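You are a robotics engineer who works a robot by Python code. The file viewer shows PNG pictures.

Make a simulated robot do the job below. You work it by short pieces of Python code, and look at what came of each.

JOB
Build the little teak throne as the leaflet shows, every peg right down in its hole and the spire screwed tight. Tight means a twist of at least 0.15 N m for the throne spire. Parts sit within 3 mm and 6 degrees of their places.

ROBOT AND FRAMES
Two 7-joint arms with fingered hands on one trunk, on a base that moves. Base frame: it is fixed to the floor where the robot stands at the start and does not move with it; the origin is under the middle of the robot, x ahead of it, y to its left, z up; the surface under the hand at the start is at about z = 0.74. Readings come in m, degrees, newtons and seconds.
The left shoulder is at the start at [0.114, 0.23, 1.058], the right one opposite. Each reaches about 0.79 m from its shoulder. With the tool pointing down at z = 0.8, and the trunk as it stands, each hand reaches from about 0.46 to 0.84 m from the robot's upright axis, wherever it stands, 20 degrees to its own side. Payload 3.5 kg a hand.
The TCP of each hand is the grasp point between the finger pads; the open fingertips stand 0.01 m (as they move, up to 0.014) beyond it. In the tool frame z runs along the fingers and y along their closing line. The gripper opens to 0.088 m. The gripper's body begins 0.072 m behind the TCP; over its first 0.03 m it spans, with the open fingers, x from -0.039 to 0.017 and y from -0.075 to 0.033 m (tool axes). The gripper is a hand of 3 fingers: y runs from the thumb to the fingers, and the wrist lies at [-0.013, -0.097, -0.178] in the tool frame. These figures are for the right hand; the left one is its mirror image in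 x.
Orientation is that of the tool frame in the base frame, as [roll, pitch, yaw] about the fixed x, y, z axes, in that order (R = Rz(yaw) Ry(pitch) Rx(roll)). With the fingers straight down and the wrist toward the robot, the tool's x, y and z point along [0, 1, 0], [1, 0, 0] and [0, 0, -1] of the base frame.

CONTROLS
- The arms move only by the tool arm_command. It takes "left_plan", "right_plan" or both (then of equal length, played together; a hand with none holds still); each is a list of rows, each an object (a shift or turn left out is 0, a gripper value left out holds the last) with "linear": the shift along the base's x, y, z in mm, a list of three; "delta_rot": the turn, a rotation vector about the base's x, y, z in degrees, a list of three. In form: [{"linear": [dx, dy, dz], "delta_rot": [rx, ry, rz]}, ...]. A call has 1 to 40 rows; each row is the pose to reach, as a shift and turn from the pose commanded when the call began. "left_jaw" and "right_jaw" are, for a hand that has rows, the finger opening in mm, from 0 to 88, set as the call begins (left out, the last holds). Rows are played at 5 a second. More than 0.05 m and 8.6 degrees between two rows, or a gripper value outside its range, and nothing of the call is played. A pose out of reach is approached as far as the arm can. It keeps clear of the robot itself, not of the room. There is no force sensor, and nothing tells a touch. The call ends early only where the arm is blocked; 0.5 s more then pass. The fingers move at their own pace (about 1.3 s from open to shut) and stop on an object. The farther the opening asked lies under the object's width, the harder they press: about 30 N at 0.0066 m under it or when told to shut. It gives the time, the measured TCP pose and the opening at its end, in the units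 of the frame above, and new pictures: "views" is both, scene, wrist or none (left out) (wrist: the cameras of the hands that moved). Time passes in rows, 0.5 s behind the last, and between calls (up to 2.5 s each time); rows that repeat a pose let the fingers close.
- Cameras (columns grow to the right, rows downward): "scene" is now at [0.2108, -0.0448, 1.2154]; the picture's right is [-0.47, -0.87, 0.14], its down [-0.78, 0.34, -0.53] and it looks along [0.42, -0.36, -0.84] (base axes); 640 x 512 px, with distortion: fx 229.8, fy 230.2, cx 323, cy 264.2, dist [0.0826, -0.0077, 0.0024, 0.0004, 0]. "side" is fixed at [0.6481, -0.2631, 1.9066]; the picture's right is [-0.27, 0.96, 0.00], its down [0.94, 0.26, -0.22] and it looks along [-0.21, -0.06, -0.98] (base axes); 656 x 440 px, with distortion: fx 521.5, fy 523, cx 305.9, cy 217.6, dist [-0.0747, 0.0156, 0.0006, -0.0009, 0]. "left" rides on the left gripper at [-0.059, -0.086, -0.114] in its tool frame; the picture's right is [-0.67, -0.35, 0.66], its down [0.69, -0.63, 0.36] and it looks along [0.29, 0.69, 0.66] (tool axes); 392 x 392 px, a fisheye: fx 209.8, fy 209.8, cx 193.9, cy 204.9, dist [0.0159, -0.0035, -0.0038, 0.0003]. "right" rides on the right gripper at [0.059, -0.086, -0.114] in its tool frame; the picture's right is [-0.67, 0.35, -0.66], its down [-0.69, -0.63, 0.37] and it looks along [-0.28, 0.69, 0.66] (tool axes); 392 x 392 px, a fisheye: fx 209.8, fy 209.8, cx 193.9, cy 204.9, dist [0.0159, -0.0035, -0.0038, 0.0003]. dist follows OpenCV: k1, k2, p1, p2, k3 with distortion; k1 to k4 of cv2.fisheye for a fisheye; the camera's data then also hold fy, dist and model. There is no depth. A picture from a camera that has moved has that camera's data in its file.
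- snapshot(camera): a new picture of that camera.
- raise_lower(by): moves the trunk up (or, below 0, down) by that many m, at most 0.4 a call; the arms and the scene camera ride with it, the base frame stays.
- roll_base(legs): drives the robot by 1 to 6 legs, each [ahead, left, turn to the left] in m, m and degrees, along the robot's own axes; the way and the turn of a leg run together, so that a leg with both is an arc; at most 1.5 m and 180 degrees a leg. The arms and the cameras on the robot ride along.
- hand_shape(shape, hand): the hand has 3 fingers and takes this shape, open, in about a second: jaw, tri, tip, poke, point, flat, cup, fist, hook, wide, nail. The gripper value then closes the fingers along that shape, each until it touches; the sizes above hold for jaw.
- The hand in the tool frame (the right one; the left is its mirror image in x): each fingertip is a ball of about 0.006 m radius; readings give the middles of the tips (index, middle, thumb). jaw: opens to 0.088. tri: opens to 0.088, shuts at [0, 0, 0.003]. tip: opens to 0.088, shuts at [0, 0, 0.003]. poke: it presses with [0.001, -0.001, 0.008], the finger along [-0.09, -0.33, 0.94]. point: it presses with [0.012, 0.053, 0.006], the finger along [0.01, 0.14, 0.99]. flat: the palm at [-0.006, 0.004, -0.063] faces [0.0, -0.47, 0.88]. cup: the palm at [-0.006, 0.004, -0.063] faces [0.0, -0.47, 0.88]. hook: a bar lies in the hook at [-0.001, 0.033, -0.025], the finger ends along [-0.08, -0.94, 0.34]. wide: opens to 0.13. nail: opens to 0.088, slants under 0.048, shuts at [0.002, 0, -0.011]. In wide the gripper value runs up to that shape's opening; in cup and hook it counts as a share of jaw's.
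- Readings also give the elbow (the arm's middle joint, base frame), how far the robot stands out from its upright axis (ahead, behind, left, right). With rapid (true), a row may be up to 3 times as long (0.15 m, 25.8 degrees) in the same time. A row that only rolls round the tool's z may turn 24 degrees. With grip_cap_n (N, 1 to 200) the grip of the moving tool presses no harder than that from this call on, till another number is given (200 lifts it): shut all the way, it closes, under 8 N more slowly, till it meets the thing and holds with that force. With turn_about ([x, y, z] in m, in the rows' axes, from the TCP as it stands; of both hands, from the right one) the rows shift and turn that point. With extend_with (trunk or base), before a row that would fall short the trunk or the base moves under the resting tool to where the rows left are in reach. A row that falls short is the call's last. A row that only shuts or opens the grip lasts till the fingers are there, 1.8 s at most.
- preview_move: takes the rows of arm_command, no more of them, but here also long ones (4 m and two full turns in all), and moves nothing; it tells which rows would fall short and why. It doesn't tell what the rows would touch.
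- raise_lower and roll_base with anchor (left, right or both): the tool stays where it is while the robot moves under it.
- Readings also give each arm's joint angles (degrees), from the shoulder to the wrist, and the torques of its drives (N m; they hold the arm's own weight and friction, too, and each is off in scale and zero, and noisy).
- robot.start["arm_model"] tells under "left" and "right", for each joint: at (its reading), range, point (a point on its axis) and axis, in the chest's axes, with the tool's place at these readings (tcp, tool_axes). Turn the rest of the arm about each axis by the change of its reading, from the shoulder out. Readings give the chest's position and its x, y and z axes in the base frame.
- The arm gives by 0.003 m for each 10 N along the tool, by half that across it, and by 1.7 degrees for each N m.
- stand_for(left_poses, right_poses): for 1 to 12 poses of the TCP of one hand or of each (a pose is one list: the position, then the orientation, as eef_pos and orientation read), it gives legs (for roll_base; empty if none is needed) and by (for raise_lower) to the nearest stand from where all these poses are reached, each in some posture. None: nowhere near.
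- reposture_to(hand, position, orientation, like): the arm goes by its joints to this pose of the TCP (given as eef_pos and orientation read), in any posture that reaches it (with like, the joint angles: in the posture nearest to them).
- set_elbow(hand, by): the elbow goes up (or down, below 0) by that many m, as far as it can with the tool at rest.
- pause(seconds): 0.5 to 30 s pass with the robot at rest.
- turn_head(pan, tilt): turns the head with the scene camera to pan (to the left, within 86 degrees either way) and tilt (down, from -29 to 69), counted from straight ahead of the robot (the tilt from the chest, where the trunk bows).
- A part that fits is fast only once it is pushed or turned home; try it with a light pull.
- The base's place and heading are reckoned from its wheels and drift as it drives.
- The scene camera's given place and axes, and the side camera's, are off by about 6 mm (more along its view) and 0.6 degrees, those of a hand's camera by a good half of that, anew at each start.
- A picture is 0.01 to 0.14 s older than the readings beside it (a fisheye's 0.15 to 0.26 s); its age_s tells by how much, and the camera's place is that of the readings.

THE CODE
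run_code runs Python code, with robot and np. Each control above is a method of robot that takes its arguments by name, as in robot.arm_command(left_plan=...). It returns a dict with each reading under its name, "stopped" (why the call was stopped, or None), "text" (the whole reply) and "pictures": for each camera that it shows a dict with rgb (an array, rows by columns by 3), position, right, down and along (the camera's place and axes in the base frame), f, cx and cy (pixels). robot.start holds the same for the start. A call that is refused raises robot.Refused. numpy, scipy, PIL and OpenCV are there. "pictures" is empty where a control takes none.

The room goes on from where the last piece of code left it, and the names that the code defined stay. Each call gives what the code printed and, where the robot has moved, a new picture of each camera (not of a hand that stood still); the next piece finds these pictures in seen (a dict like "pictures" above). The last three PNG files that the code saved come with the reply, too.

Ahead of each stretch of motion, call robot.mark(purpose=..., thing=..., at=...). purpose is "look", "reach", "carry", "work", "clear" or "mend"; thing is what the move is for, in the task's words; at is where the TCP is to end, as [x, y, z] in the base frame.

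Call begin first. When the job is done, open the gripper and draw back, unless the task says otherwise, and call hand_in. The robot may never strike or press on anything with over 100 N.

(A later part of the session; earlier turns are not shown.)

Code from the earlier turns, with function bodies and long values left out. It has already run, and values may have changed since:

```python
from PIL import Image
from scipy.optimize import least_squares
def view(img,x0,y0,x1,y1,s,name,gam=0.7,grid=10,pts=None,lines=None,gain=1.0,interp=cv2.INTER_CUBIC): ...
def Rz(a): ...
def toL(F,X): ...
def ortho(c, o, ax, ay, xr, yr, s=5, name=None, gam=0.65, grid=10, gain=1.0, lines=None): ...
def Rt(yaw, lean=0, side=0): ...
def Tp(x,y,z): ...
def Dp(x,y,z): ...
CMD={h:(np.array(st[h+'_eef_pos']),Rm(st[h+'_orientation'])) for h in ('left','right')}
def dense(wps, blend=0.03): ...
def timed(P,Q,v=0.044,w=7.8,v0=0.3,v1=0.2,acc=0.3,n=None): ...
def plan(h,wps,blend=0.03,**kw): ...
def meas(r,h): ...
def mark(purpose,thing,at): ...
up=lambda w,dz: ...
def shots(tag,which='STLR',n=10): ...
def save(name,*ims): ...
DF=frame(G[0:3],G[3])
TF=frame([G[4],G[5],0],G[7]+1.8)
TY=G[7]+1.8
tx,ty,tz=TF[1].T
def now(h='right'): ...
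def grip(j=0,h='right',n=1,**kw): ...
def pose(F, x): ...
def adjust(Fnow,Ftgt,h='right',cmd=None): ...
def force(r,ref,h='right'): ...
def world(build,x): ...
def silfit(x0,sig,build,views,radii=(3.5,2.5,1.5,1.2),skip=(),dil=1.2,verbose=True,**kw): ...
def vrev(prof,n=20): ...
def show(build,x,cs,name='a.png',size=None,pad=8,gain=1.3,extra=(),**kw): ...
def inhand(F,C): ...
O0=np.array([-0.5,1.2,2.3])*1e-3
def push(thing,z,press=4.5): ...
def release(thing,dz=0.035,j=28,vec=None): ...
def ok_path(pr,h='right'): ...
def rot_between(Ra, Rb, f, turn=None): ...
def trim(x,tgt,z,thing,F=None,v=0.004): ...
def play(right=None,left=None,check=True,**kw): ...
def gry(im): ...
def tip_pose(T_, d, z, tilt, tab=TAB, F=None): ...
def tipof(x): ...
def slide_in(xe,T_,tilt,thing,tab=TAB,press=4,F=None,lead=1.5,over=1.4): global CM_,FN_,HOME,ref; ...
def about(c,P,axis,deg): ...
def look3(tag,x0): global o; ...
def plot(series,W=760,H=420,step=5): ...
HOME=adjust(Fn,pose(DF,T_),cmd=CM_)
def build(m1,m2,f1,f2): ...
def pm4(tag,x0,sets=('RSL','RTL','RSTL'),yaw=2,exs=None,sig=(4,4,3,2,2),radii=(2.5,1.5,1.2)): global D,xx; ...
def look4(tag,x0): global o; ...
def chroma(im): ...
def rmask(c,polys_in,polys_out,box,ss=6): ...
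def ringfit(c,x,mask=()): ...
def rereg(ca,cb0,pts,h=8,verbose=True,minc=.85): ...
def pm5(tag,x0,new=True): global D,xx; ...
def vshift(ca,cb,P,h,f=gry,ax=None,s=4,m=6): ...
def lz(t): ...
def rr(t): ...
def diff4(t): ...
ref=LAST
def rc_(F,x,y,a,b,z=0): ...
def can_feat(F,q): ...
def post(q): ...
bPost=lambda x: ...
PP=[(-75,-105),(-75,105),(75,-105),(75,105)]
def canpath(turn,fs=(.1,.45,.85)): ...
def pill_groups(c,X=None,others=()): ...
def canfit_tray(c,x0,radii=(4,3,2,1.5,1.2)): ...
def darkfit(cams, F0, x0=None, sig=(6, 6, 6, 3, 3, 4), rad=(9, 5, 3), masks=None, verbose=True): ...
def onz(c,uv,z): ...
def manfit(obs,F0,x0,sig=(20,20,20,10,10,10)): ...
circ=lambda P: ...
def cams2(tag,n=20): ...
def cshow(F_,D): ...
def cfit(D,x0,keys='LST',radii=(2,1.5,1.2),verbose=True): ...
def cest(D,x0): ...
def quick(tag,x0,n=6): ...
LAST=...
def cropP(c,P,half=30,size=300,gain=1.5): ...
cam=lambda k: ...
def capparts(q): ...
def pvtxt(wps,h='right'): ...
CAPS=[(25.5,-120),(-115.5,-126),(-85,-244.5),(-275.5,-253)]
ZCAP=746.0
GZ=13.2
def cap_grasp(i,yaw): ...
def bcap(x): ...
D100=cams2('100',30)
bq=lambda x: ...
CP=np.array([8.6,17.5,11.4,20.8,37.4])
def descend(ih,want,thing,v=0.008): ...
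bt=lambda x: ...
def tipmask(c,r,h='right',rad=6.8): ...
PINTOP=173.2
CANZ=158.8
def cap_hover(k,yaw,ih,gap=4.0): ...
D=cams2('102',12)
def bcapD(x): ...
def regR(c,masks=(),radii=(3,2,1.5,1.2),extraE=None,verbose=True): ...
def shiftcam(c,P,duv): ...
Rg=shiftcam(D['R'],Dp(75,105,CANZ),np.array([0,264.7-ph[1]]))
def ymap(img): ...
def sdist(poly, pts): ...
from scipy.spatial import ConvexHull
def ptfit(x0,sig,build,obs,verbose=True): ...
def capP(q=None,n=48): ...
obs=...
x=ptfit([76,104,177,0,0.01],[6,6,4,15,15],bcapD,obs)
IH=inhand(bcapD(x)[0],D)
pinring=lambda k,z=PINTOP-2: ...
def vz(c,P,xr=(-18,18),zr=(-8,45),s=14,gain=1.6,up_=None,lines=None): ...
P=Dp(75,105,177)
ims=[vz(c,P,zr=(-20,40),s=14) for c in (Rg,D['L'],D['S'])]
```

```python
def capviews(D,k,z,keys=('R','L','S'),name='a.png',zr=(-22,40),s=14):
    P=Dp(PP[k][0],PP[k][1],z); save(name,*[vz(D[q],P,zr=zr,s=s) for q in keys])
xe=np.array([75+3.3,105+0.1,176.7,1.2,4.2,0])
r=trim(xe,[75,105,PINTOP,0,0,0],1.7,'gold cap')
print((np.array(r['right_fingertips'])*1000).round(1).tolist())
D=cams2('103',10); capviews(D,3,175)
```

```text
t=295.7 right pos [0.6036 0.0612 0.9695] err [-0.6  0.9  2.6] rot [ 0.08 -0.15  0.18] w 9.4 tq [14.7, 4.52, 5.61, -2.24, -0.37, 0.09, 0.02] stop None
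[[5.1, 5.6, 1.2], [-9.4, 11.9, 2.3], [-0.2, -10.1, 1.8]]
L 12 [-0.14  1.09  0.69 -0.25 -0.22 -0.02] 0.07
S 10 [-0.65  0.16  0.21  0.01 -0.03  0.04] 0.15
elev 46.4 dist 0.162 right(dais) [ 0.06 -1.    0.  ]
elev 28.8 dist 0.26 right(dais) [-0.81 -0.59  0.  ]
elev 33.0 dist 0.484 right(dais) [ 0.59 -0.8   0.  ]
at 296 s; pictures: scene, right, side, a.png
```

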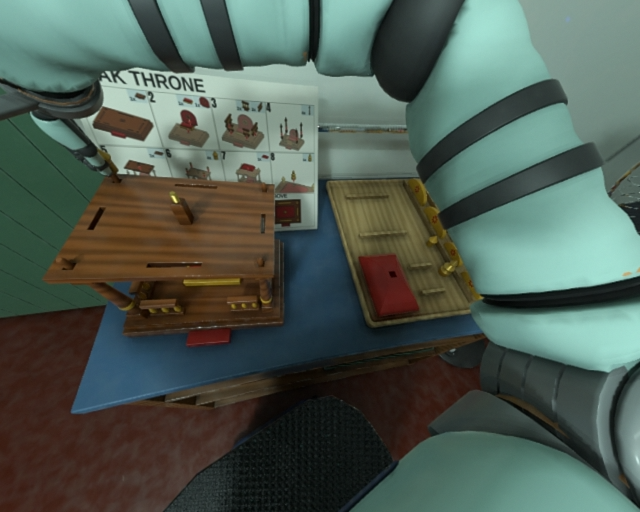

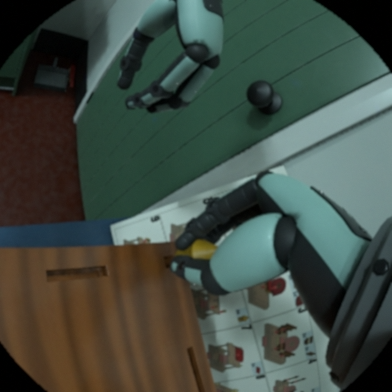

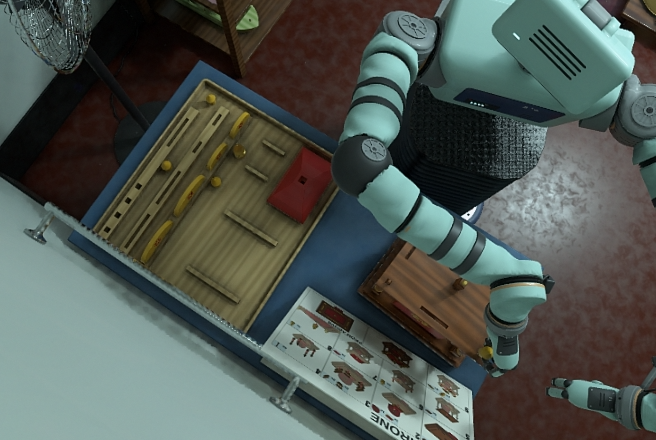

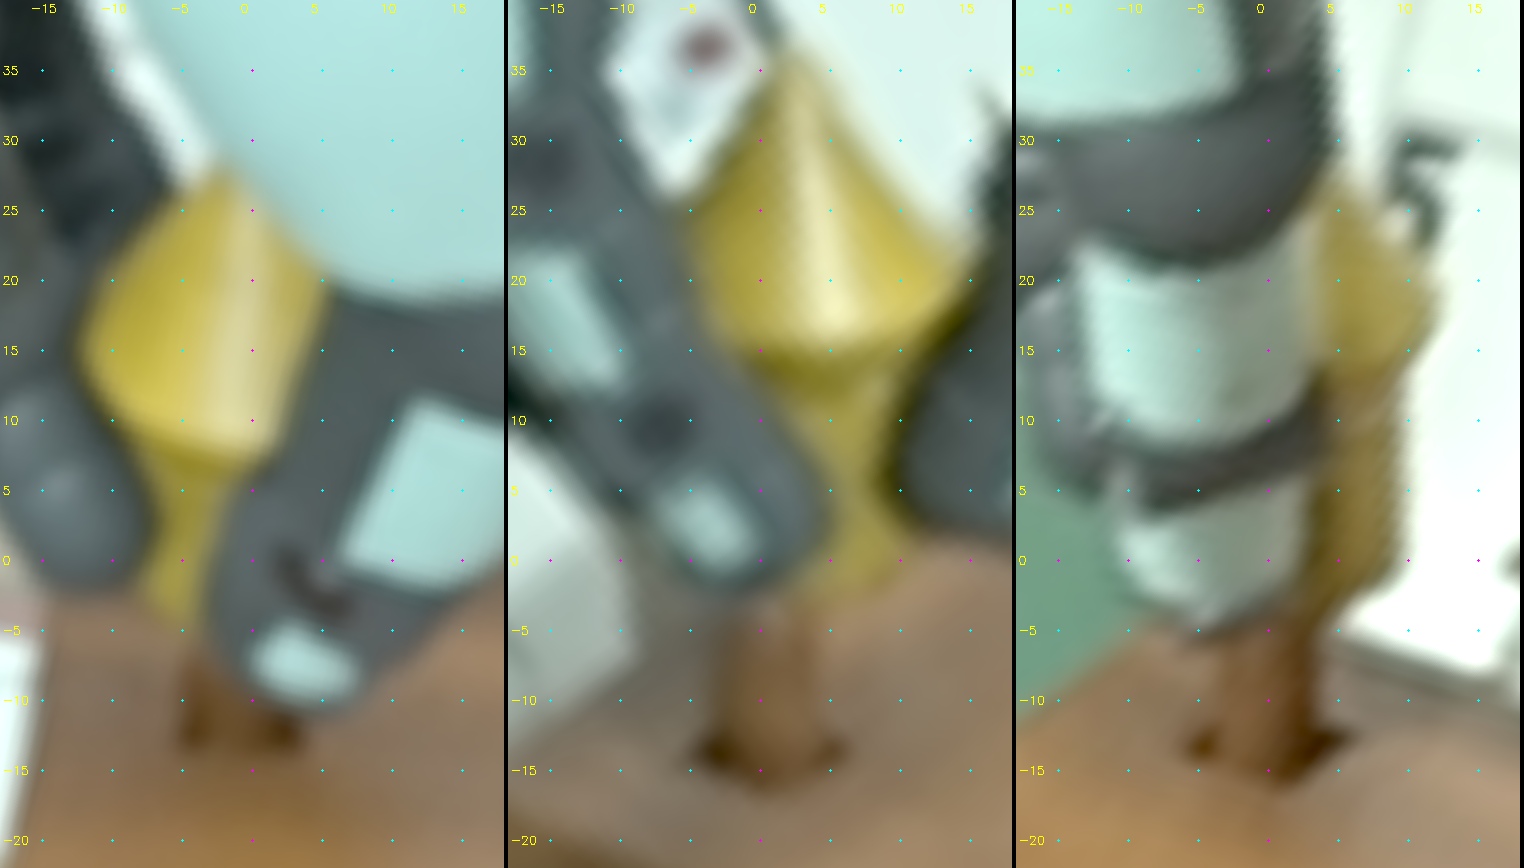

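```python
def cap_probe(k,off,z,tilt=(0,0),zs=(16.3,15.4,13.8,11.2)):
    global HOME,ref
    T_=np.array([PP[k][0],PP[k][1],CANZ,0,0,0.]); xe=T_+[off[0],off[1],z-CANZ,tilt[0],tilt[1],0]
    HOME=adjust(pose(DF,xe),pose(DF,T_)); ref=LAST; mark('carry','gold cap',HOME[0]+O0)
    r=play(right=[up(HOME,q/1000) for q in zs]); print('F',force(r,ref),(np.array(r['right_fingertips'])*1000).round(1).tolist()); return r
r=cap_probe(3,(-1.0,-1.4),175.8)
D=cams2('104',8); capviews(D,3,170)
```

```text
t=296.7 right pos [0.6049 0.0621 0.964 ] err [-0.8  0.9  2.9] rot [ 0.04 -0.06  0.18] w 9.5 tq [14.07, 5.25, 5.58, -2.25, -0.32, 0.1, 0.0] stop None
F [-0.09 -1.67 -0.15  0.28  0.05  0.18] [[5.1, 5.6, 1.2], [-9.4, 11.9, 2.3], [-0.2, -10.1, 1.8]]
L 12 [-0.31  0.95  0.57 -0.3  -0.23 -0.01] 0.06
S 10 [-0.65  0.17  0.17  0.   -0.04  0.04] 0.12
elev 46.1 dist 0.159 right(dais) [ 0.05 -1.    0.  ]
elev 29.8 dist 0.262 right(dais) [-0.81 -0.59  0.  ]
elev 33.5 dist 0.487 right(dais) [ 0.59 -0.8   0.  ]
at 297 s; pictures: scene, right, side, a.png
```

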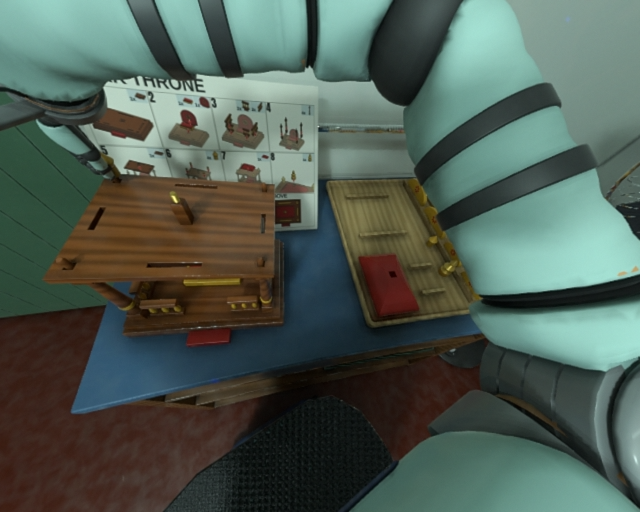

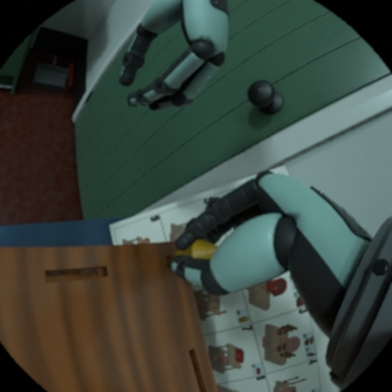

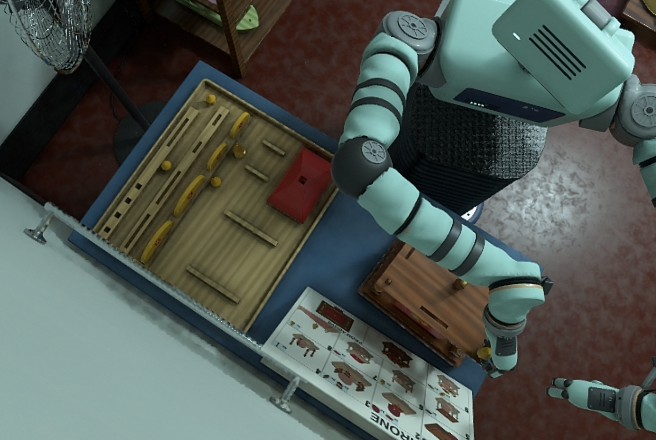

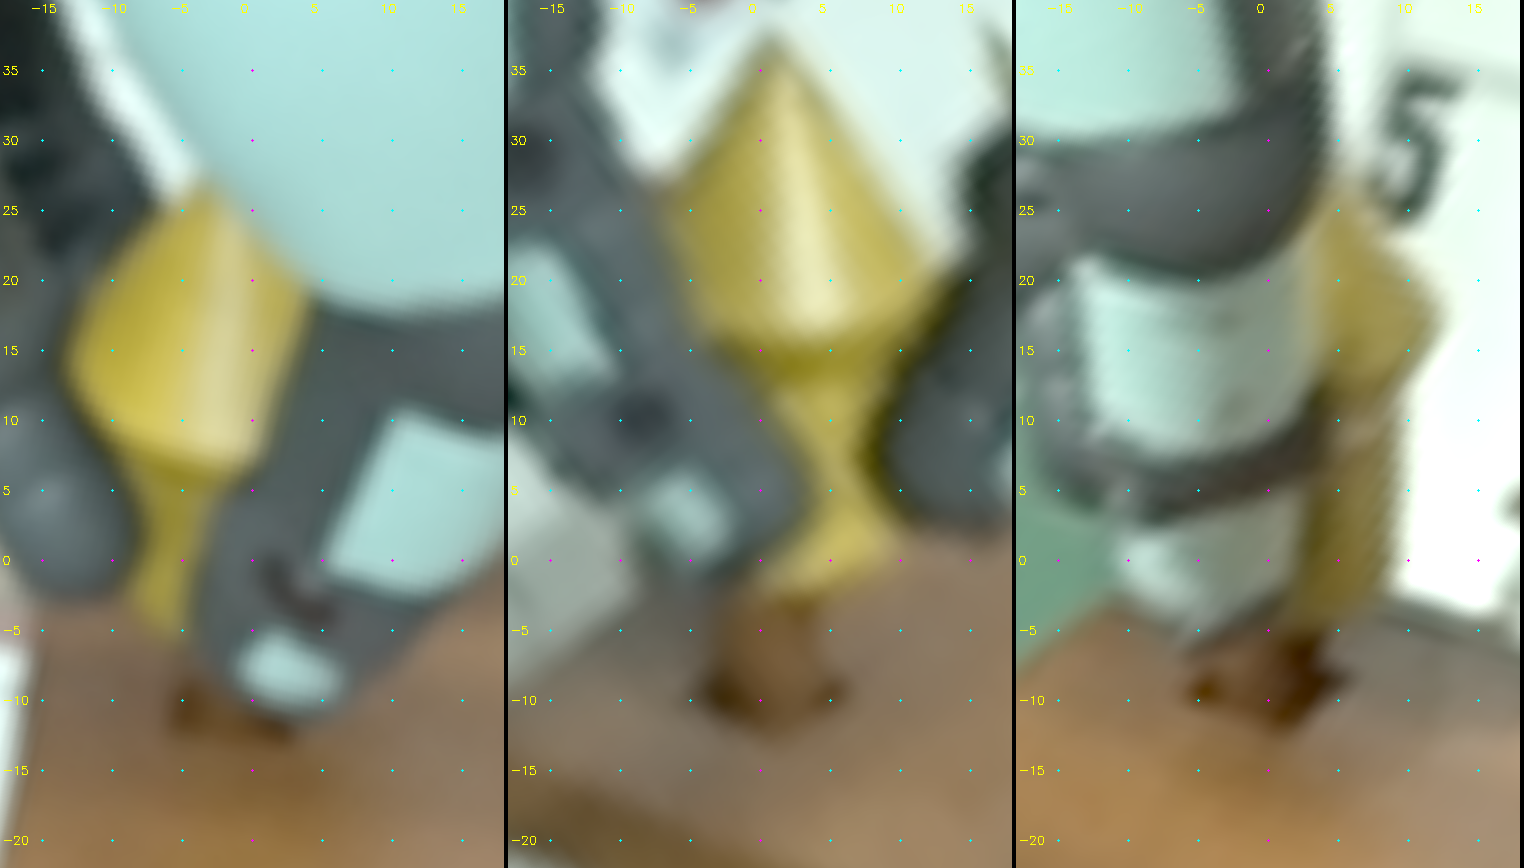

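```python
push('gold cap',11.2,3.2)
print((np.array(LAST['right_fingertips'])*1000).round(1).tolist())
D=cams2('105',8); capviews(D,3,CANZ,zr=(-15,40))
```

```text
t=297.9 right pos [0.6055 0.0625 0.9516] err [-0.2  1.3  4.9] rot [ 0.13 -0.02  0.08] w 8.9 tq [12.49, 3.56, 4.62, -1.74, -0.07, 0.17, -0.05] stop None
press F [ 0.77  0.6  -3.83  0.02  0.11  0.12]
[[5.1, 5.6, 1.2], [-9.4, 11.9, 2.3], [1.1, -9.5, 2.3]]
L 11 [-0.01  0.62  0.33 -0.24 -0.2  -0.  ] 0.05
S 10 [-0.3   0.15  0.25  0.01 -0.    0.03] 0.09
elev 46.1 dist 0.158 right(dais) [ 0.05 -1.    0.  ]
elev 31.9 dist 0.268 right(dais) [-0.81 -0.59  0.  ]
elev 34.6 dist 0.494 right(dais) [ 0.59 -0.8   0.  ]
at 298 s; pictures: scene, right, side, a.png
```

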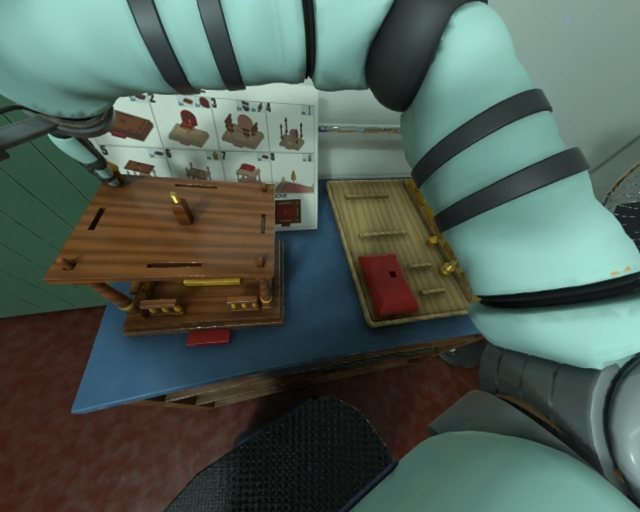

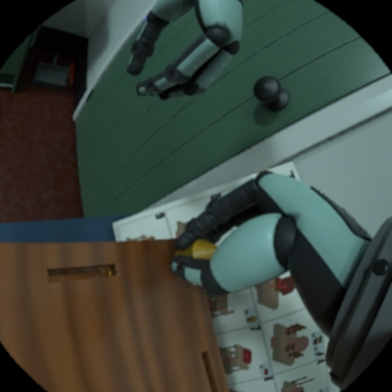

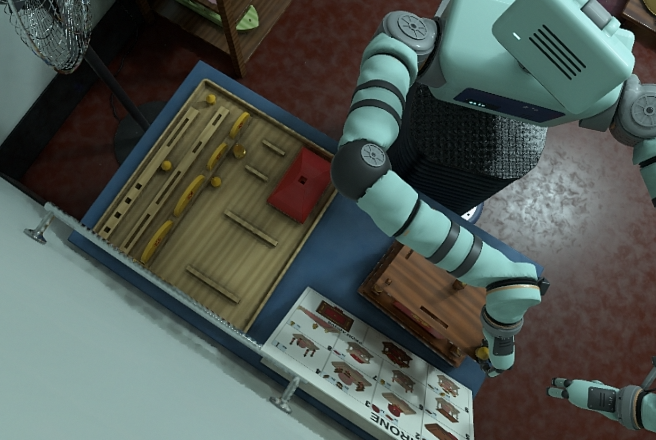

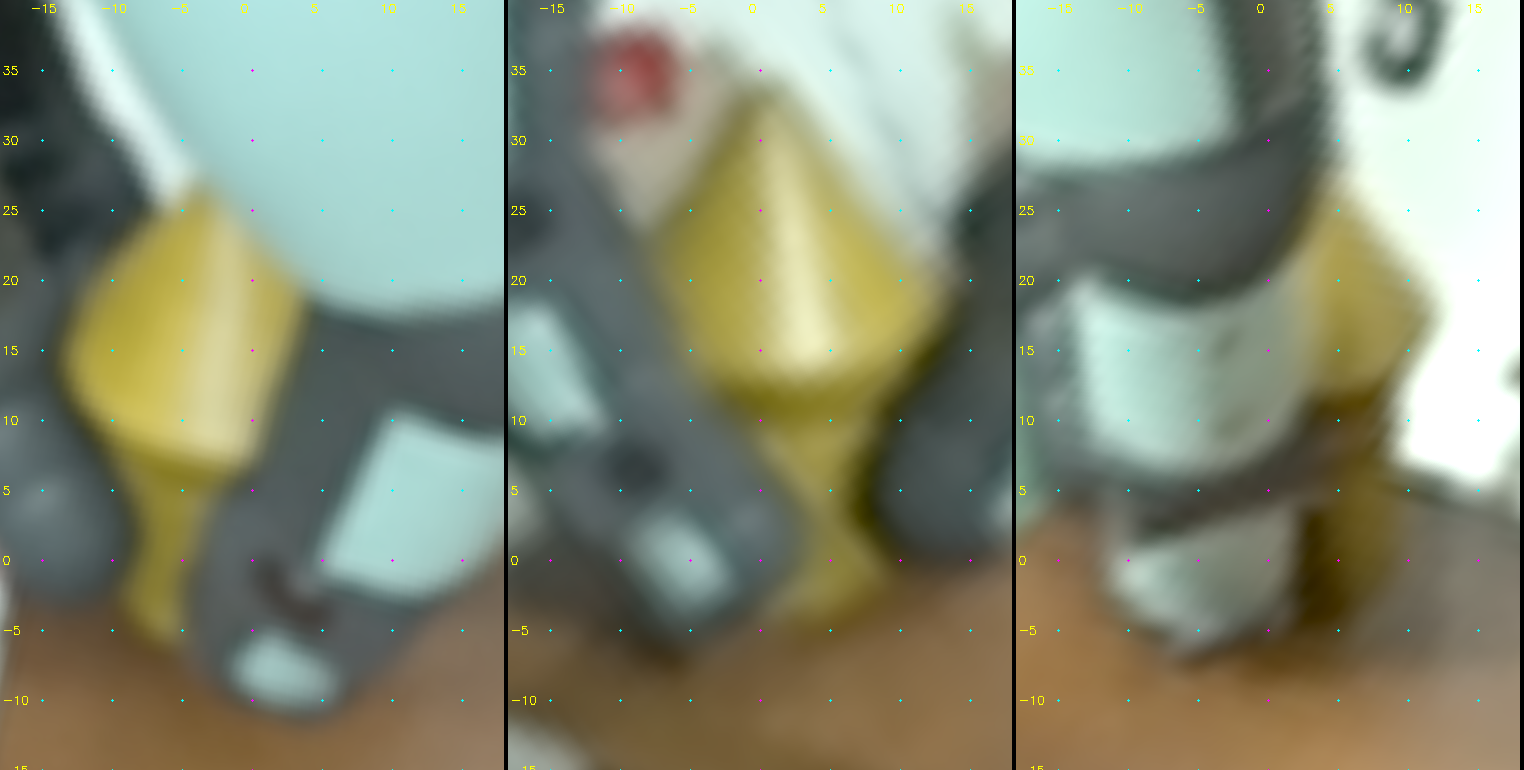

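```python
def leave_to_tray(X,Rr,thing_left,thing,j,lift=0.05,hover=0.016,top=0.07,mids=((.51,-.24,1.015),(.47,-.48,.93)),fs=((.3,.85),(.2,.6),(.05,.4)),hold=2,turn=None,app=None,liftvec=None):
    c0=CMD['right']; g=(np.array(X)-O0,Rr); app=np.array([0,0,1.]) if app is None else np.array(app)
    w0=(c0[0]+(np.array([0,0,lift]) if liftvec is None else liftvec),c0[1])
    for f in fs:
        ms=[(np.array(m),rot_between(c0[1],Rr,ff,turn)) for m,ff in zip(mids,f[-len(mids):])]
        pr=[c0]*hold+timed(*dense([c0,w0]+ms+[(g[0]+app*top,Rr),(g[0]+app*hover,Rr)],[.012]+[.1]*len(ms)+[.03]),v0=.5,v1=.08)
        ok,t=ok_path(pr)
        if ok: break
        print(f,t[:160])
    else: raise RuntimeError('no path')
    mark('reach',thing,np.array(X)+app*hover); r=play(right=pr,rj=j); print(len(pr),r['right_joint angles']); return r
def cap_grasp(i,yaw,ih=(-0.7,0,0)):
    Rr=Rt(yaw); return Tp(CAPS[i][0],CAPS[i][1],ZCAP+GZ)-Rr@np.array(ih)/1000,Rr
r=release('gold cap',0.047,j=36)
X,Rr=cap_grasp(1,TY)
r=leave_to_tray(X,Rr,'gold cap','gold cap',36,lift=0.012,hold=0)
C=cams2('106',10)
def bcap(x): return (Tp(*x[:3]),TF[1]),capP()
x=silfit([*CAPS[1],745.5],[4,4,.8],bcap,[(C['R'],[])],radii=(3,2,1.5,1.2))
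ih=inhand(bcap(x)[0],C)[0]*1000; print(ih.round(1))
save('b.png',vz(C['R'],Tp(*x),xr=(-30,30),zr=(-15,40)),vz(C['L'],Dp(75,105,CANZ),zr=(-15,40)),vz(C['S'],Dp(75,105,CANZ),zr=(-15,40)))
```

```text
t=300.4 right pos [0.6057 0.0615 0.9963] err [0.  0.3 2.6] rot [ 0.04 -0.06  0.08] w 35.7 tq [14.43, 5.04, 5.71, -2.38, -0.31, 0.09, 0.03] stop None
t=305.9 right pos [ 0.3893 -0.5445  0.7753] err [-0.1  0.6  2.4] rot [ 0.1  -0.03  0.06] w 35.6 tq [2.03, 0.57, 5.13, -0.35, -0.16, 0.33, 0.01] stop None
22 [105.4, 129.7, -124.8, 118.4, 64.9, -29.2, 56.8]
L 14 [-0.35  0.1   0.33 -0.22 -0.14 -0.12] 0.05
S 13 [-0.67  0.12 -0.04  0.02 -0.07  0.02] 0.09
fit [-114.68 -124.05  745.52]
[-1.2 -0.6 28.2]
elev 54.9 dist 0.17 right(dais) [-0.55 -0.83  0.  ]
elev 32.3 dist 0.267 right(dais) [-0.81 -0.59  0.  ]
elev 34.4 dist 0.494 right(dais) [ 0.6 -0.8  0. ]
at 306 s; pictures: scene, right, side, b.png
```

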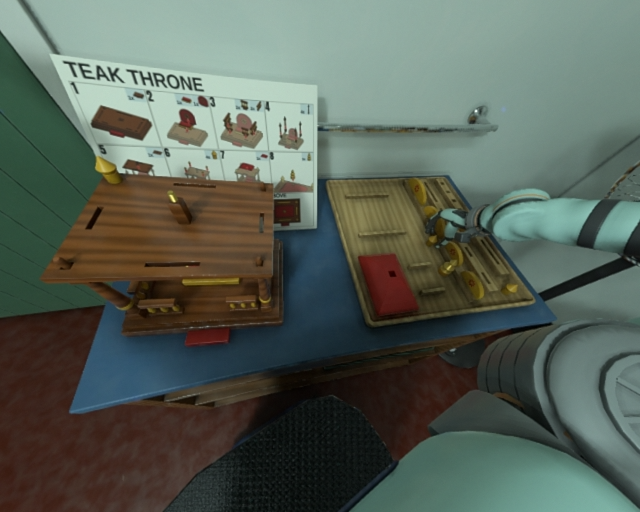

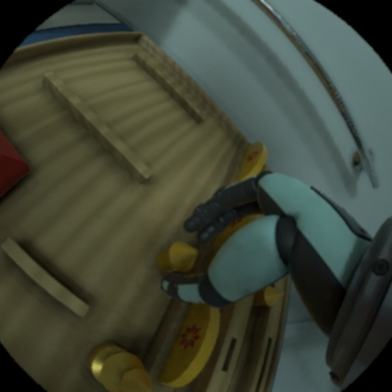

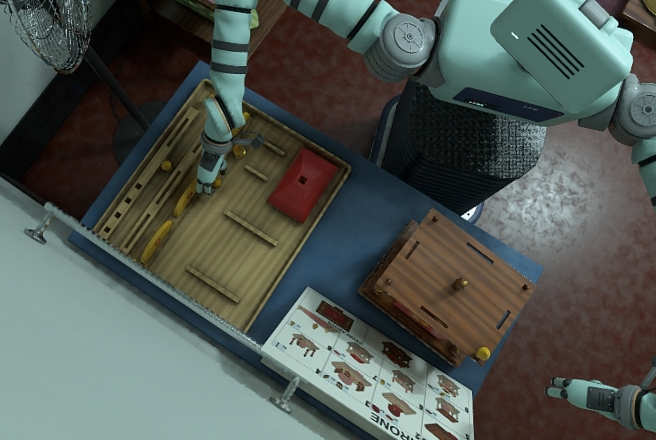

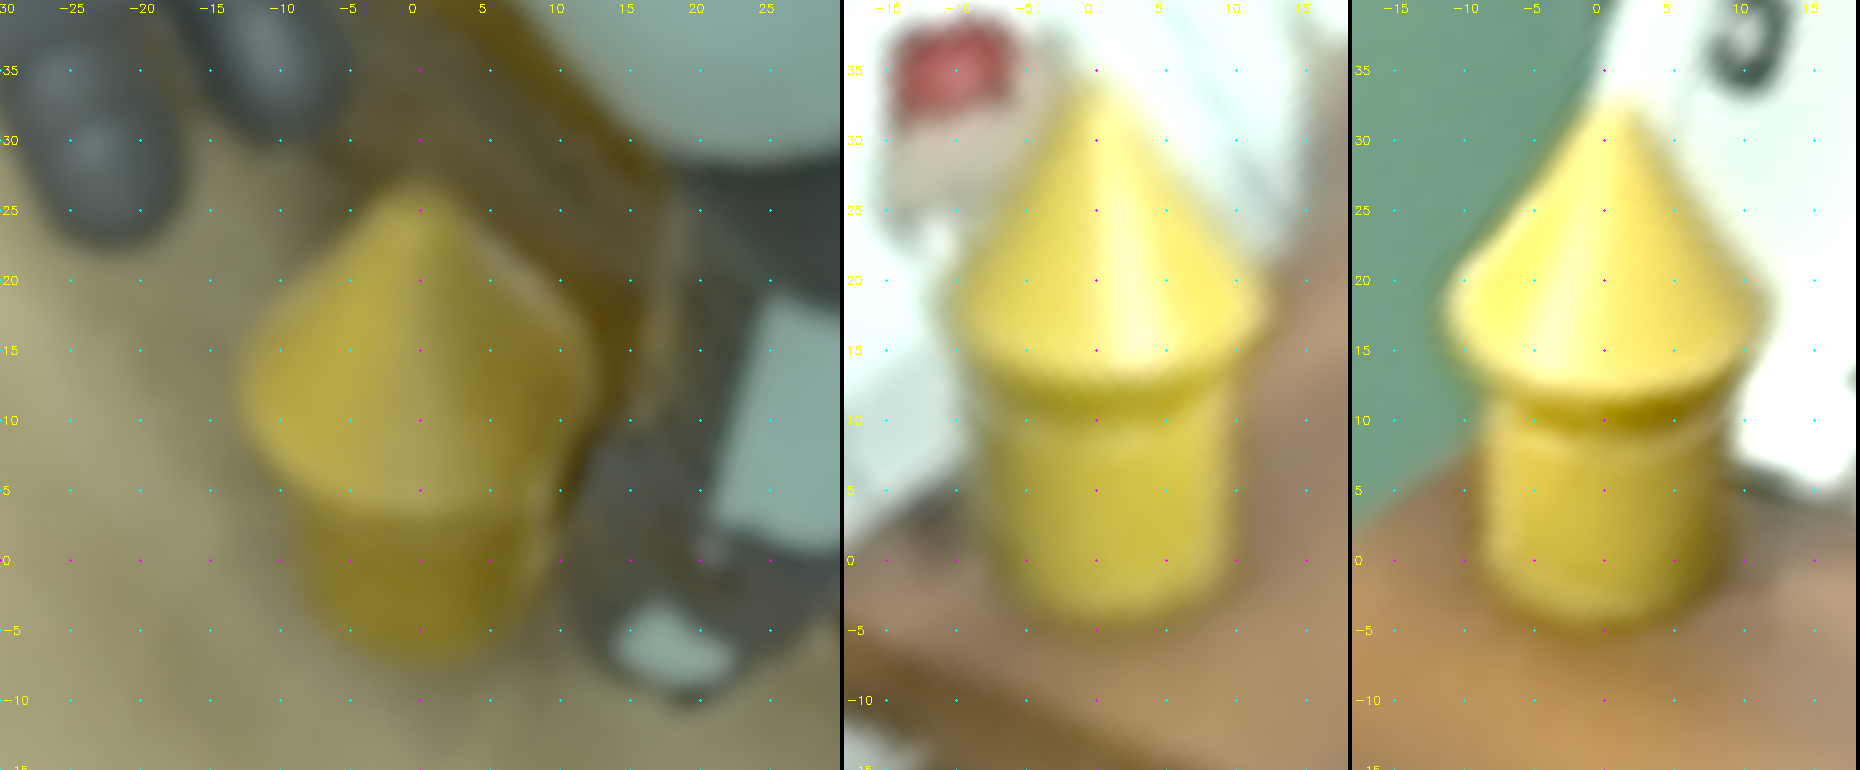

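```python
descend((-1.2,-0.6,28.4),(-0.5,0.0,13.4),'gold cap')
r=grip(0,grip_cap_n=7.5)
C=shots('107','R',10)
save('a.png',vz(C['R'],Tp(-114.7,-124,745.5),xr=(-25,25),zr=(-15,40)))
print((inhand((Tp(-114.7,-124,745.5),np.eye(3)),C)[0]*1000).round(1))
```

```text
t=307.3 right pos [ 0.3876 -0.544   0.7601] err [-1.   1.6  2.2] rot [ 0.1  -0.03  0.06] w 35.6 tq [1.33, 1.01, 5.09, -0.73, -0.13, 0.26, -0.02] stop None
t=308.8 right pos [ 0.3876 -0.5438  0.7602] err [-1.   1.8  2.3] rot [ 0.1  -0.03  0.06] w 6.3 tq [2.07, 1.16, 4.84, -0.69, -0.23, 0.13, 0.01] stop None
tips [[3.0, 1.4, 2.1], [-9.0, 10.5, 4.3], [1.0, -8.8, 2.3]]
elev 51.8 dist 0.158 right(dais) [-0.52 -0.85  0.  ]
[ 1.3  1.7 13.6]
at 309 s; pictures: scene, right, side, a.png
```

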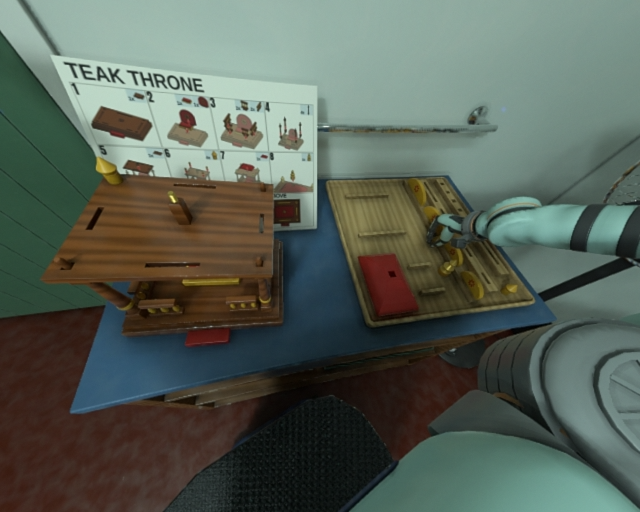

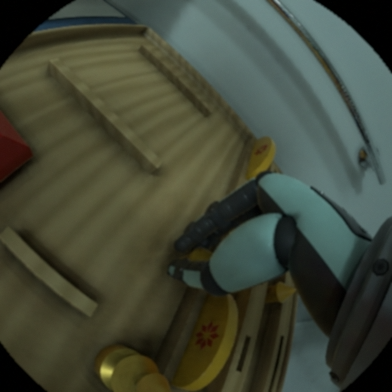

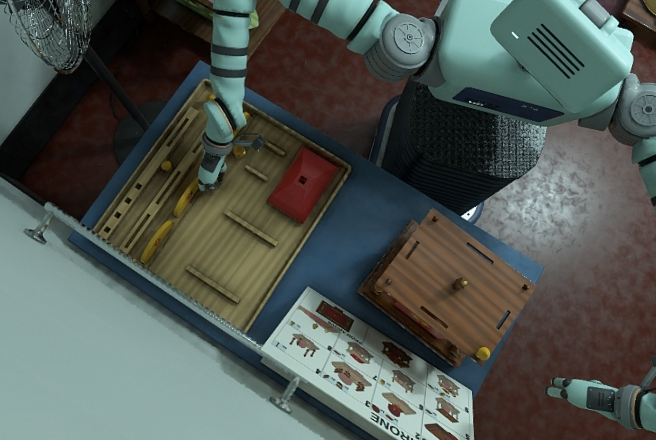

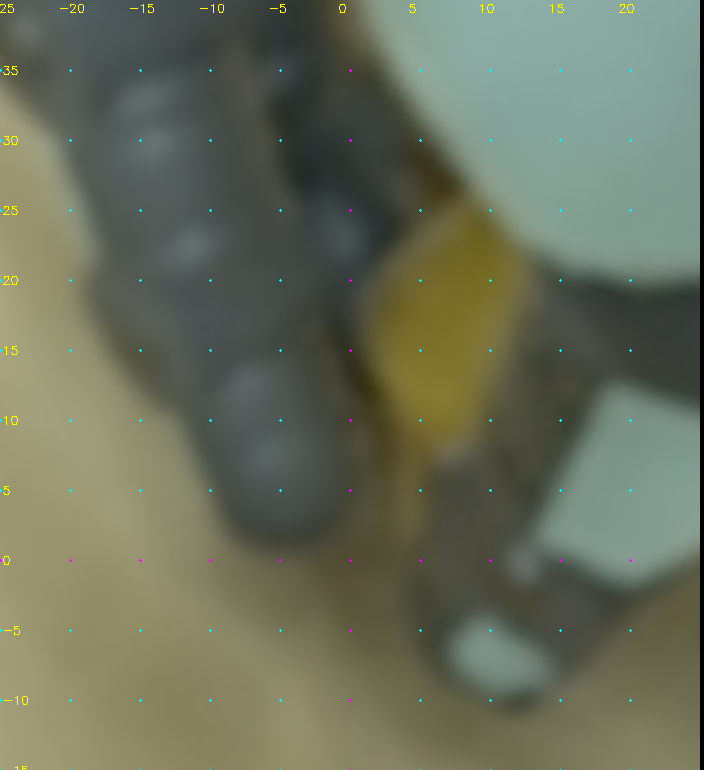

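```python
C=shots('107','STR',20)
save('a.png',vz(C['S'],Tp(-114.7,-130,745.5),xr=(-40,40),zr=(-20,50),s=9),ortho(C['T'],Tp(0,0,765),tx,ty,(-160,-70),(-180,-90),s=7,gain=1.5))
save('b.png',view(C['R'].img,160,215,240,295,10,None,gam=.55,gain=2,grid=10))
```

```text
elev 41.4 dist 0.716 right(dais) [-0.74 -0.67  0.  ]
at 309 s; pictures: a.png, b.png
```

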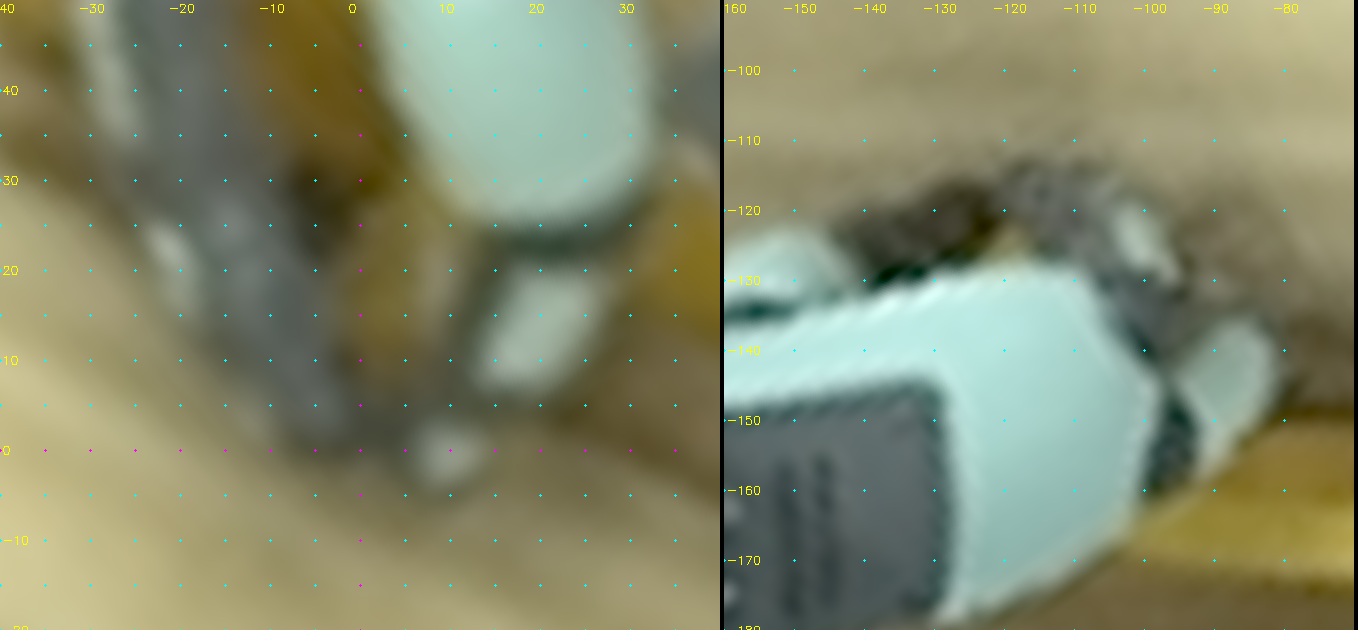

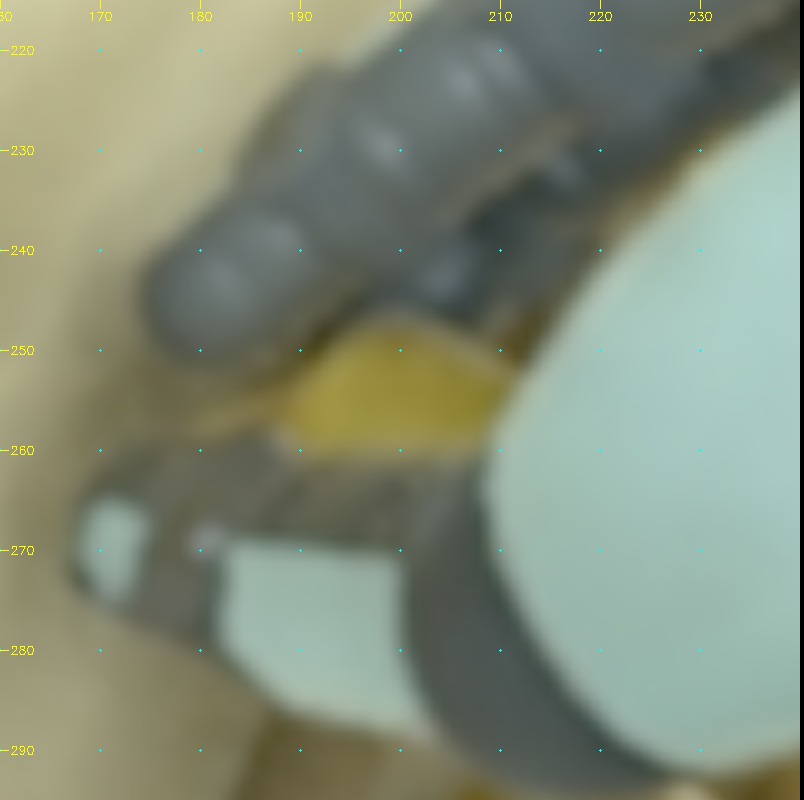

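```python
mark('mend','gold cap',meas(LAST,'right')[0])
r=grip(30)
C=shots('108','STR',15)
x=silfit([-119,-135,745.5],[5,5,.5],bcap,[(C['R'],[np.array([[163,268],[172,266],[207,266],[212,245],[240,220],[240,310],[163,310]],float)])],radii=(3,2,1.5,1.2))
ih=inhand(bcap(x)[0],C)[0]*1000; print(ih.round(1),(toL(TF,now()[0])*1000).round(1))
rack=np.array([Tp(-160,-144,762.7),Tp(-70,-144,762.7)])
show(bcap,x,[C['R']],size=800,gain=2,pad=25,extra=[rack]); a=np.array(Image.open('a.png'))
save('a.png',a,ortho(C['R'],Tp(0,0,762.7),tx,ty,(-170,-60),(-175,-95),s=7,gain=2))
```

```text
t=310.4 right pos [ 0.3876 -0.5439  0.7602] err [-1.   1.7  2.3] rot [ 0.1  -0.03  0.06] w 30.4 tq [1.77, 1.33, 4.91, -0.55, -0.2, 0.25, 0.01] stop None
tips [[5.6, 18.9, 3.1], [-8.4, 20.6, 3.0], [-0.4, -20.9, 1.9]]
fit [-119.86 -135.57  745.52]
[-10.2  -3.6  13.7] [-116.3 -125.4  759.2]
at 310 s; pictures: scene, right, side, a.png
```

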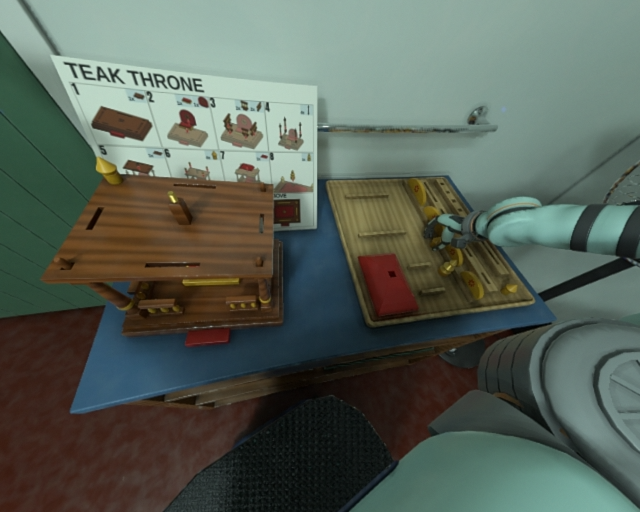

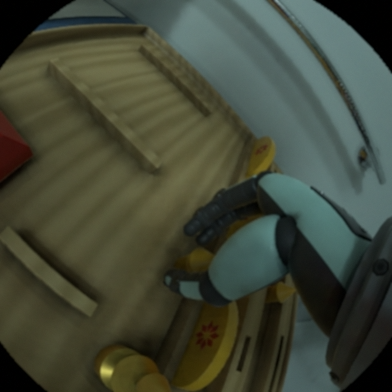

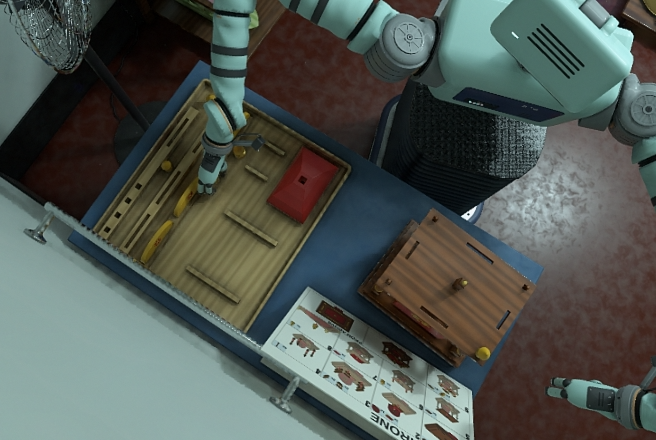

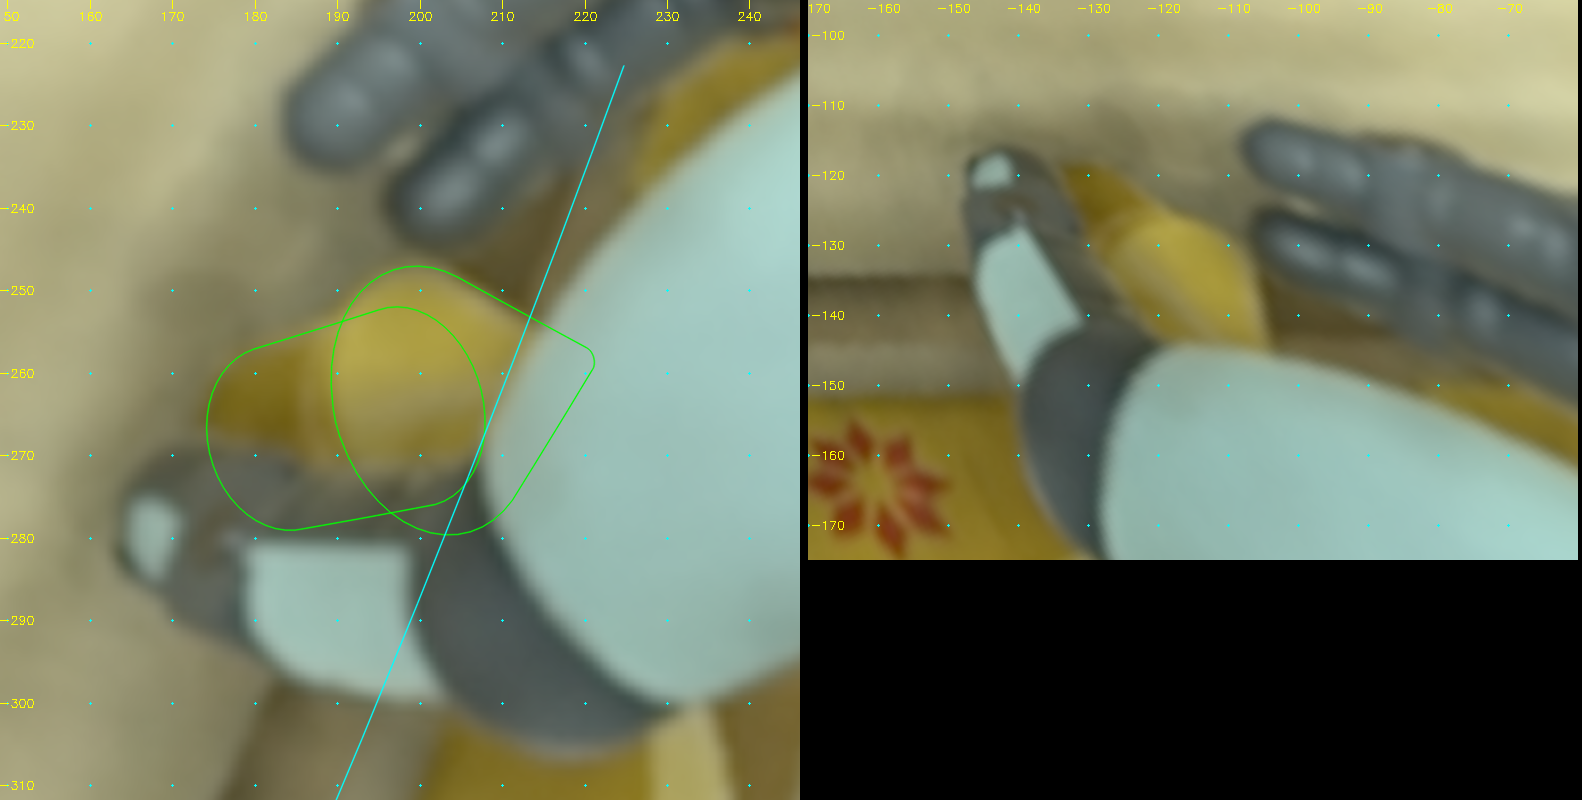

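```python
Pc=Tp(-120.3,-135.0,745.5); p0,R0=now(); Rn=Rz(13)@R0
pn=Pc-Rn@np.array([-3.9,0,13.4])/1000
w=adjust((p0,R0),(pn,Rn)); mark('mend','gold cap',pn)
r=play(right=plan('right',[w],v=.004,w=6,v0=.6,v1=.2),rj=26)
C=shots('109','R',15)
TH=np.array([[163,268],[172,263],[207,263],[212,245],[240,220],[240,310],[163,310]],float)
x=silfit([-120.3,-135,745.5],[5,5,.5],bcap,[(C['R'],[TH])],radii=(3,2,1.5,1.2))
ih=inhand(bcap(x)[0],C)[0]*1000; print(ih.round(1),(np.array(r['right_fingertips'])*1000).round(1).tolist())
show(bcap,x,[C['R']],size=800,gain=2,pad=20,extra=[rack])
```

```text
t=311.8 right pos [ 0.3825 -0.5485  0.7598] err [-0.1  1.   2.2] rot [-0.02 -0.2  -0.04] w 27.4 tq [1.97, 4.34, 4.44, -1.13, -0.06, 0.32, -0.04] stop None
fit [-122.75 -134.94  745.37]
[-4.6 -2.6 12.2] [[5.8, 19.6, 3.6], [-9.2, 18.9, 3.6], [-0.5, -19.0, 1.6]]
at 312 s; pictures: scene, right, side, a.png
```

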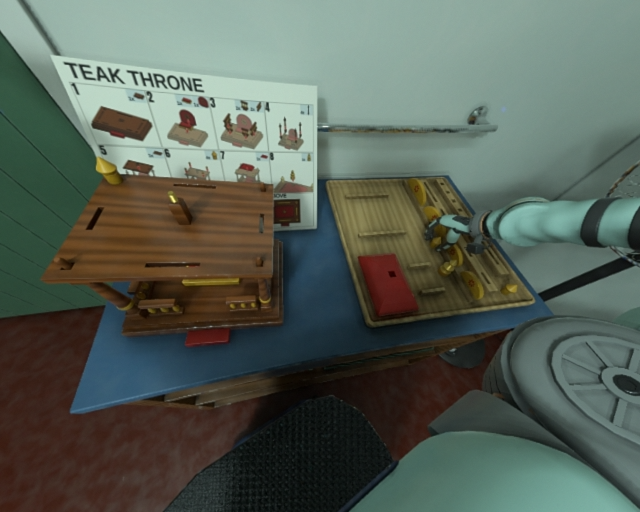

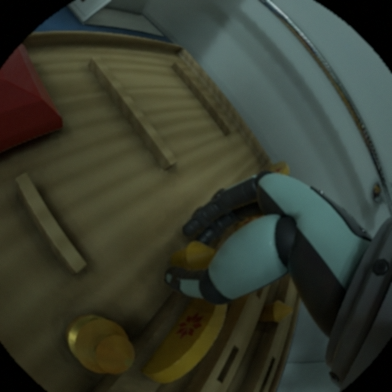

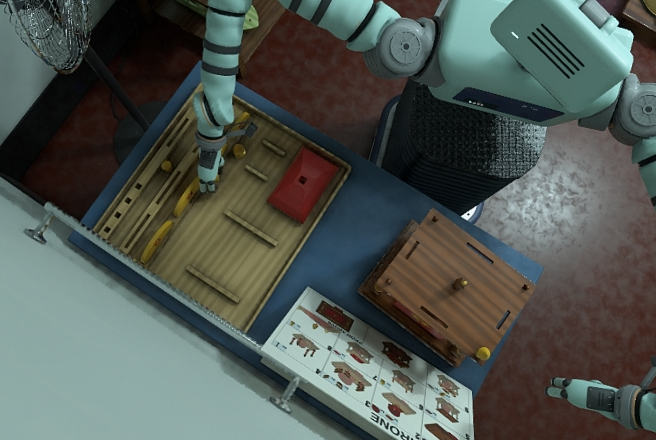

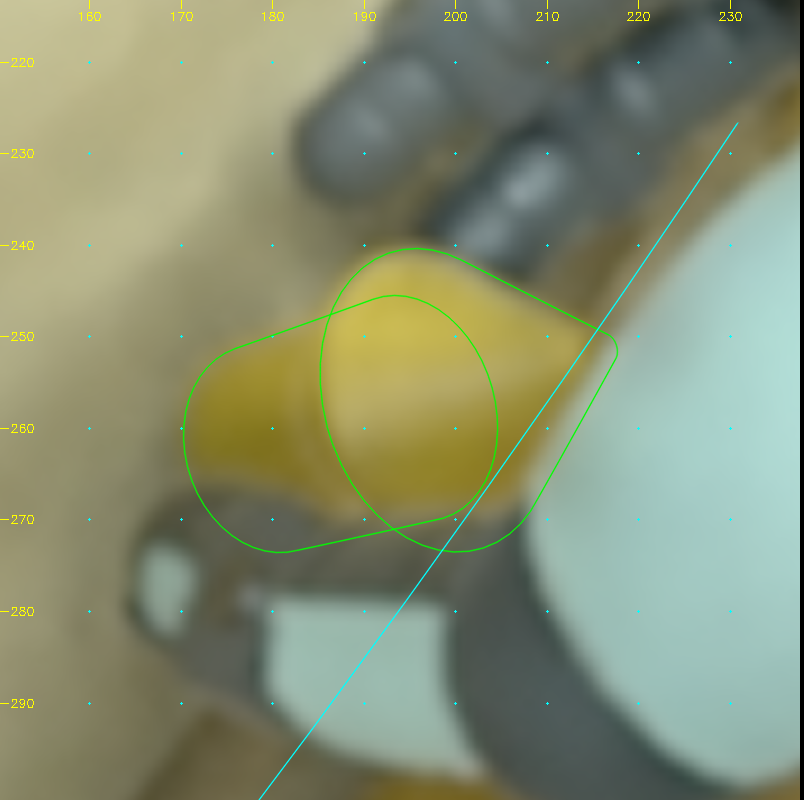

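```python
mark('reach','gold cap',meas(LAST,'right')[0])
r=grip(12,grip_cap_n=14,n=2)
C=shots('110','R',15)
TH=np.array([[163,262],[172,257],[207,259],[212,245],[240,220],[240,310],[163,310]],float)
x=silfit([-121,-135,745.5],[5,5,.5],bcap,[(C['R'],[TH])],radii=(3,2,1.5,1.2))
ih=inhand(bcap(x)[0],C)[0]*1000; print(ih.round(1))
show(bcap,x,[C['R']],size=800,gain=2,pad=20,extra=[rack])
```

```text
t=313.5 right pos [ 0.3824 -0.5484  0.7599] err [-0.2  1.1  2.3] rot [-0.02 -0.2  -0.04] w 10.2 tq [1.92, 5.32, 4.58, -1.07, -0.1, 0.24, 0.01] stop None
tips [[4.9, 4.9, 1.7], [-9.4, 12.8, 4.1], [1.6, -9.2, 1.8]]
fit [-119.61 -135.19  745.58]
[-5.6  0.6 12.2]
at 314 s; pictures: scene, right, side, a.png
```

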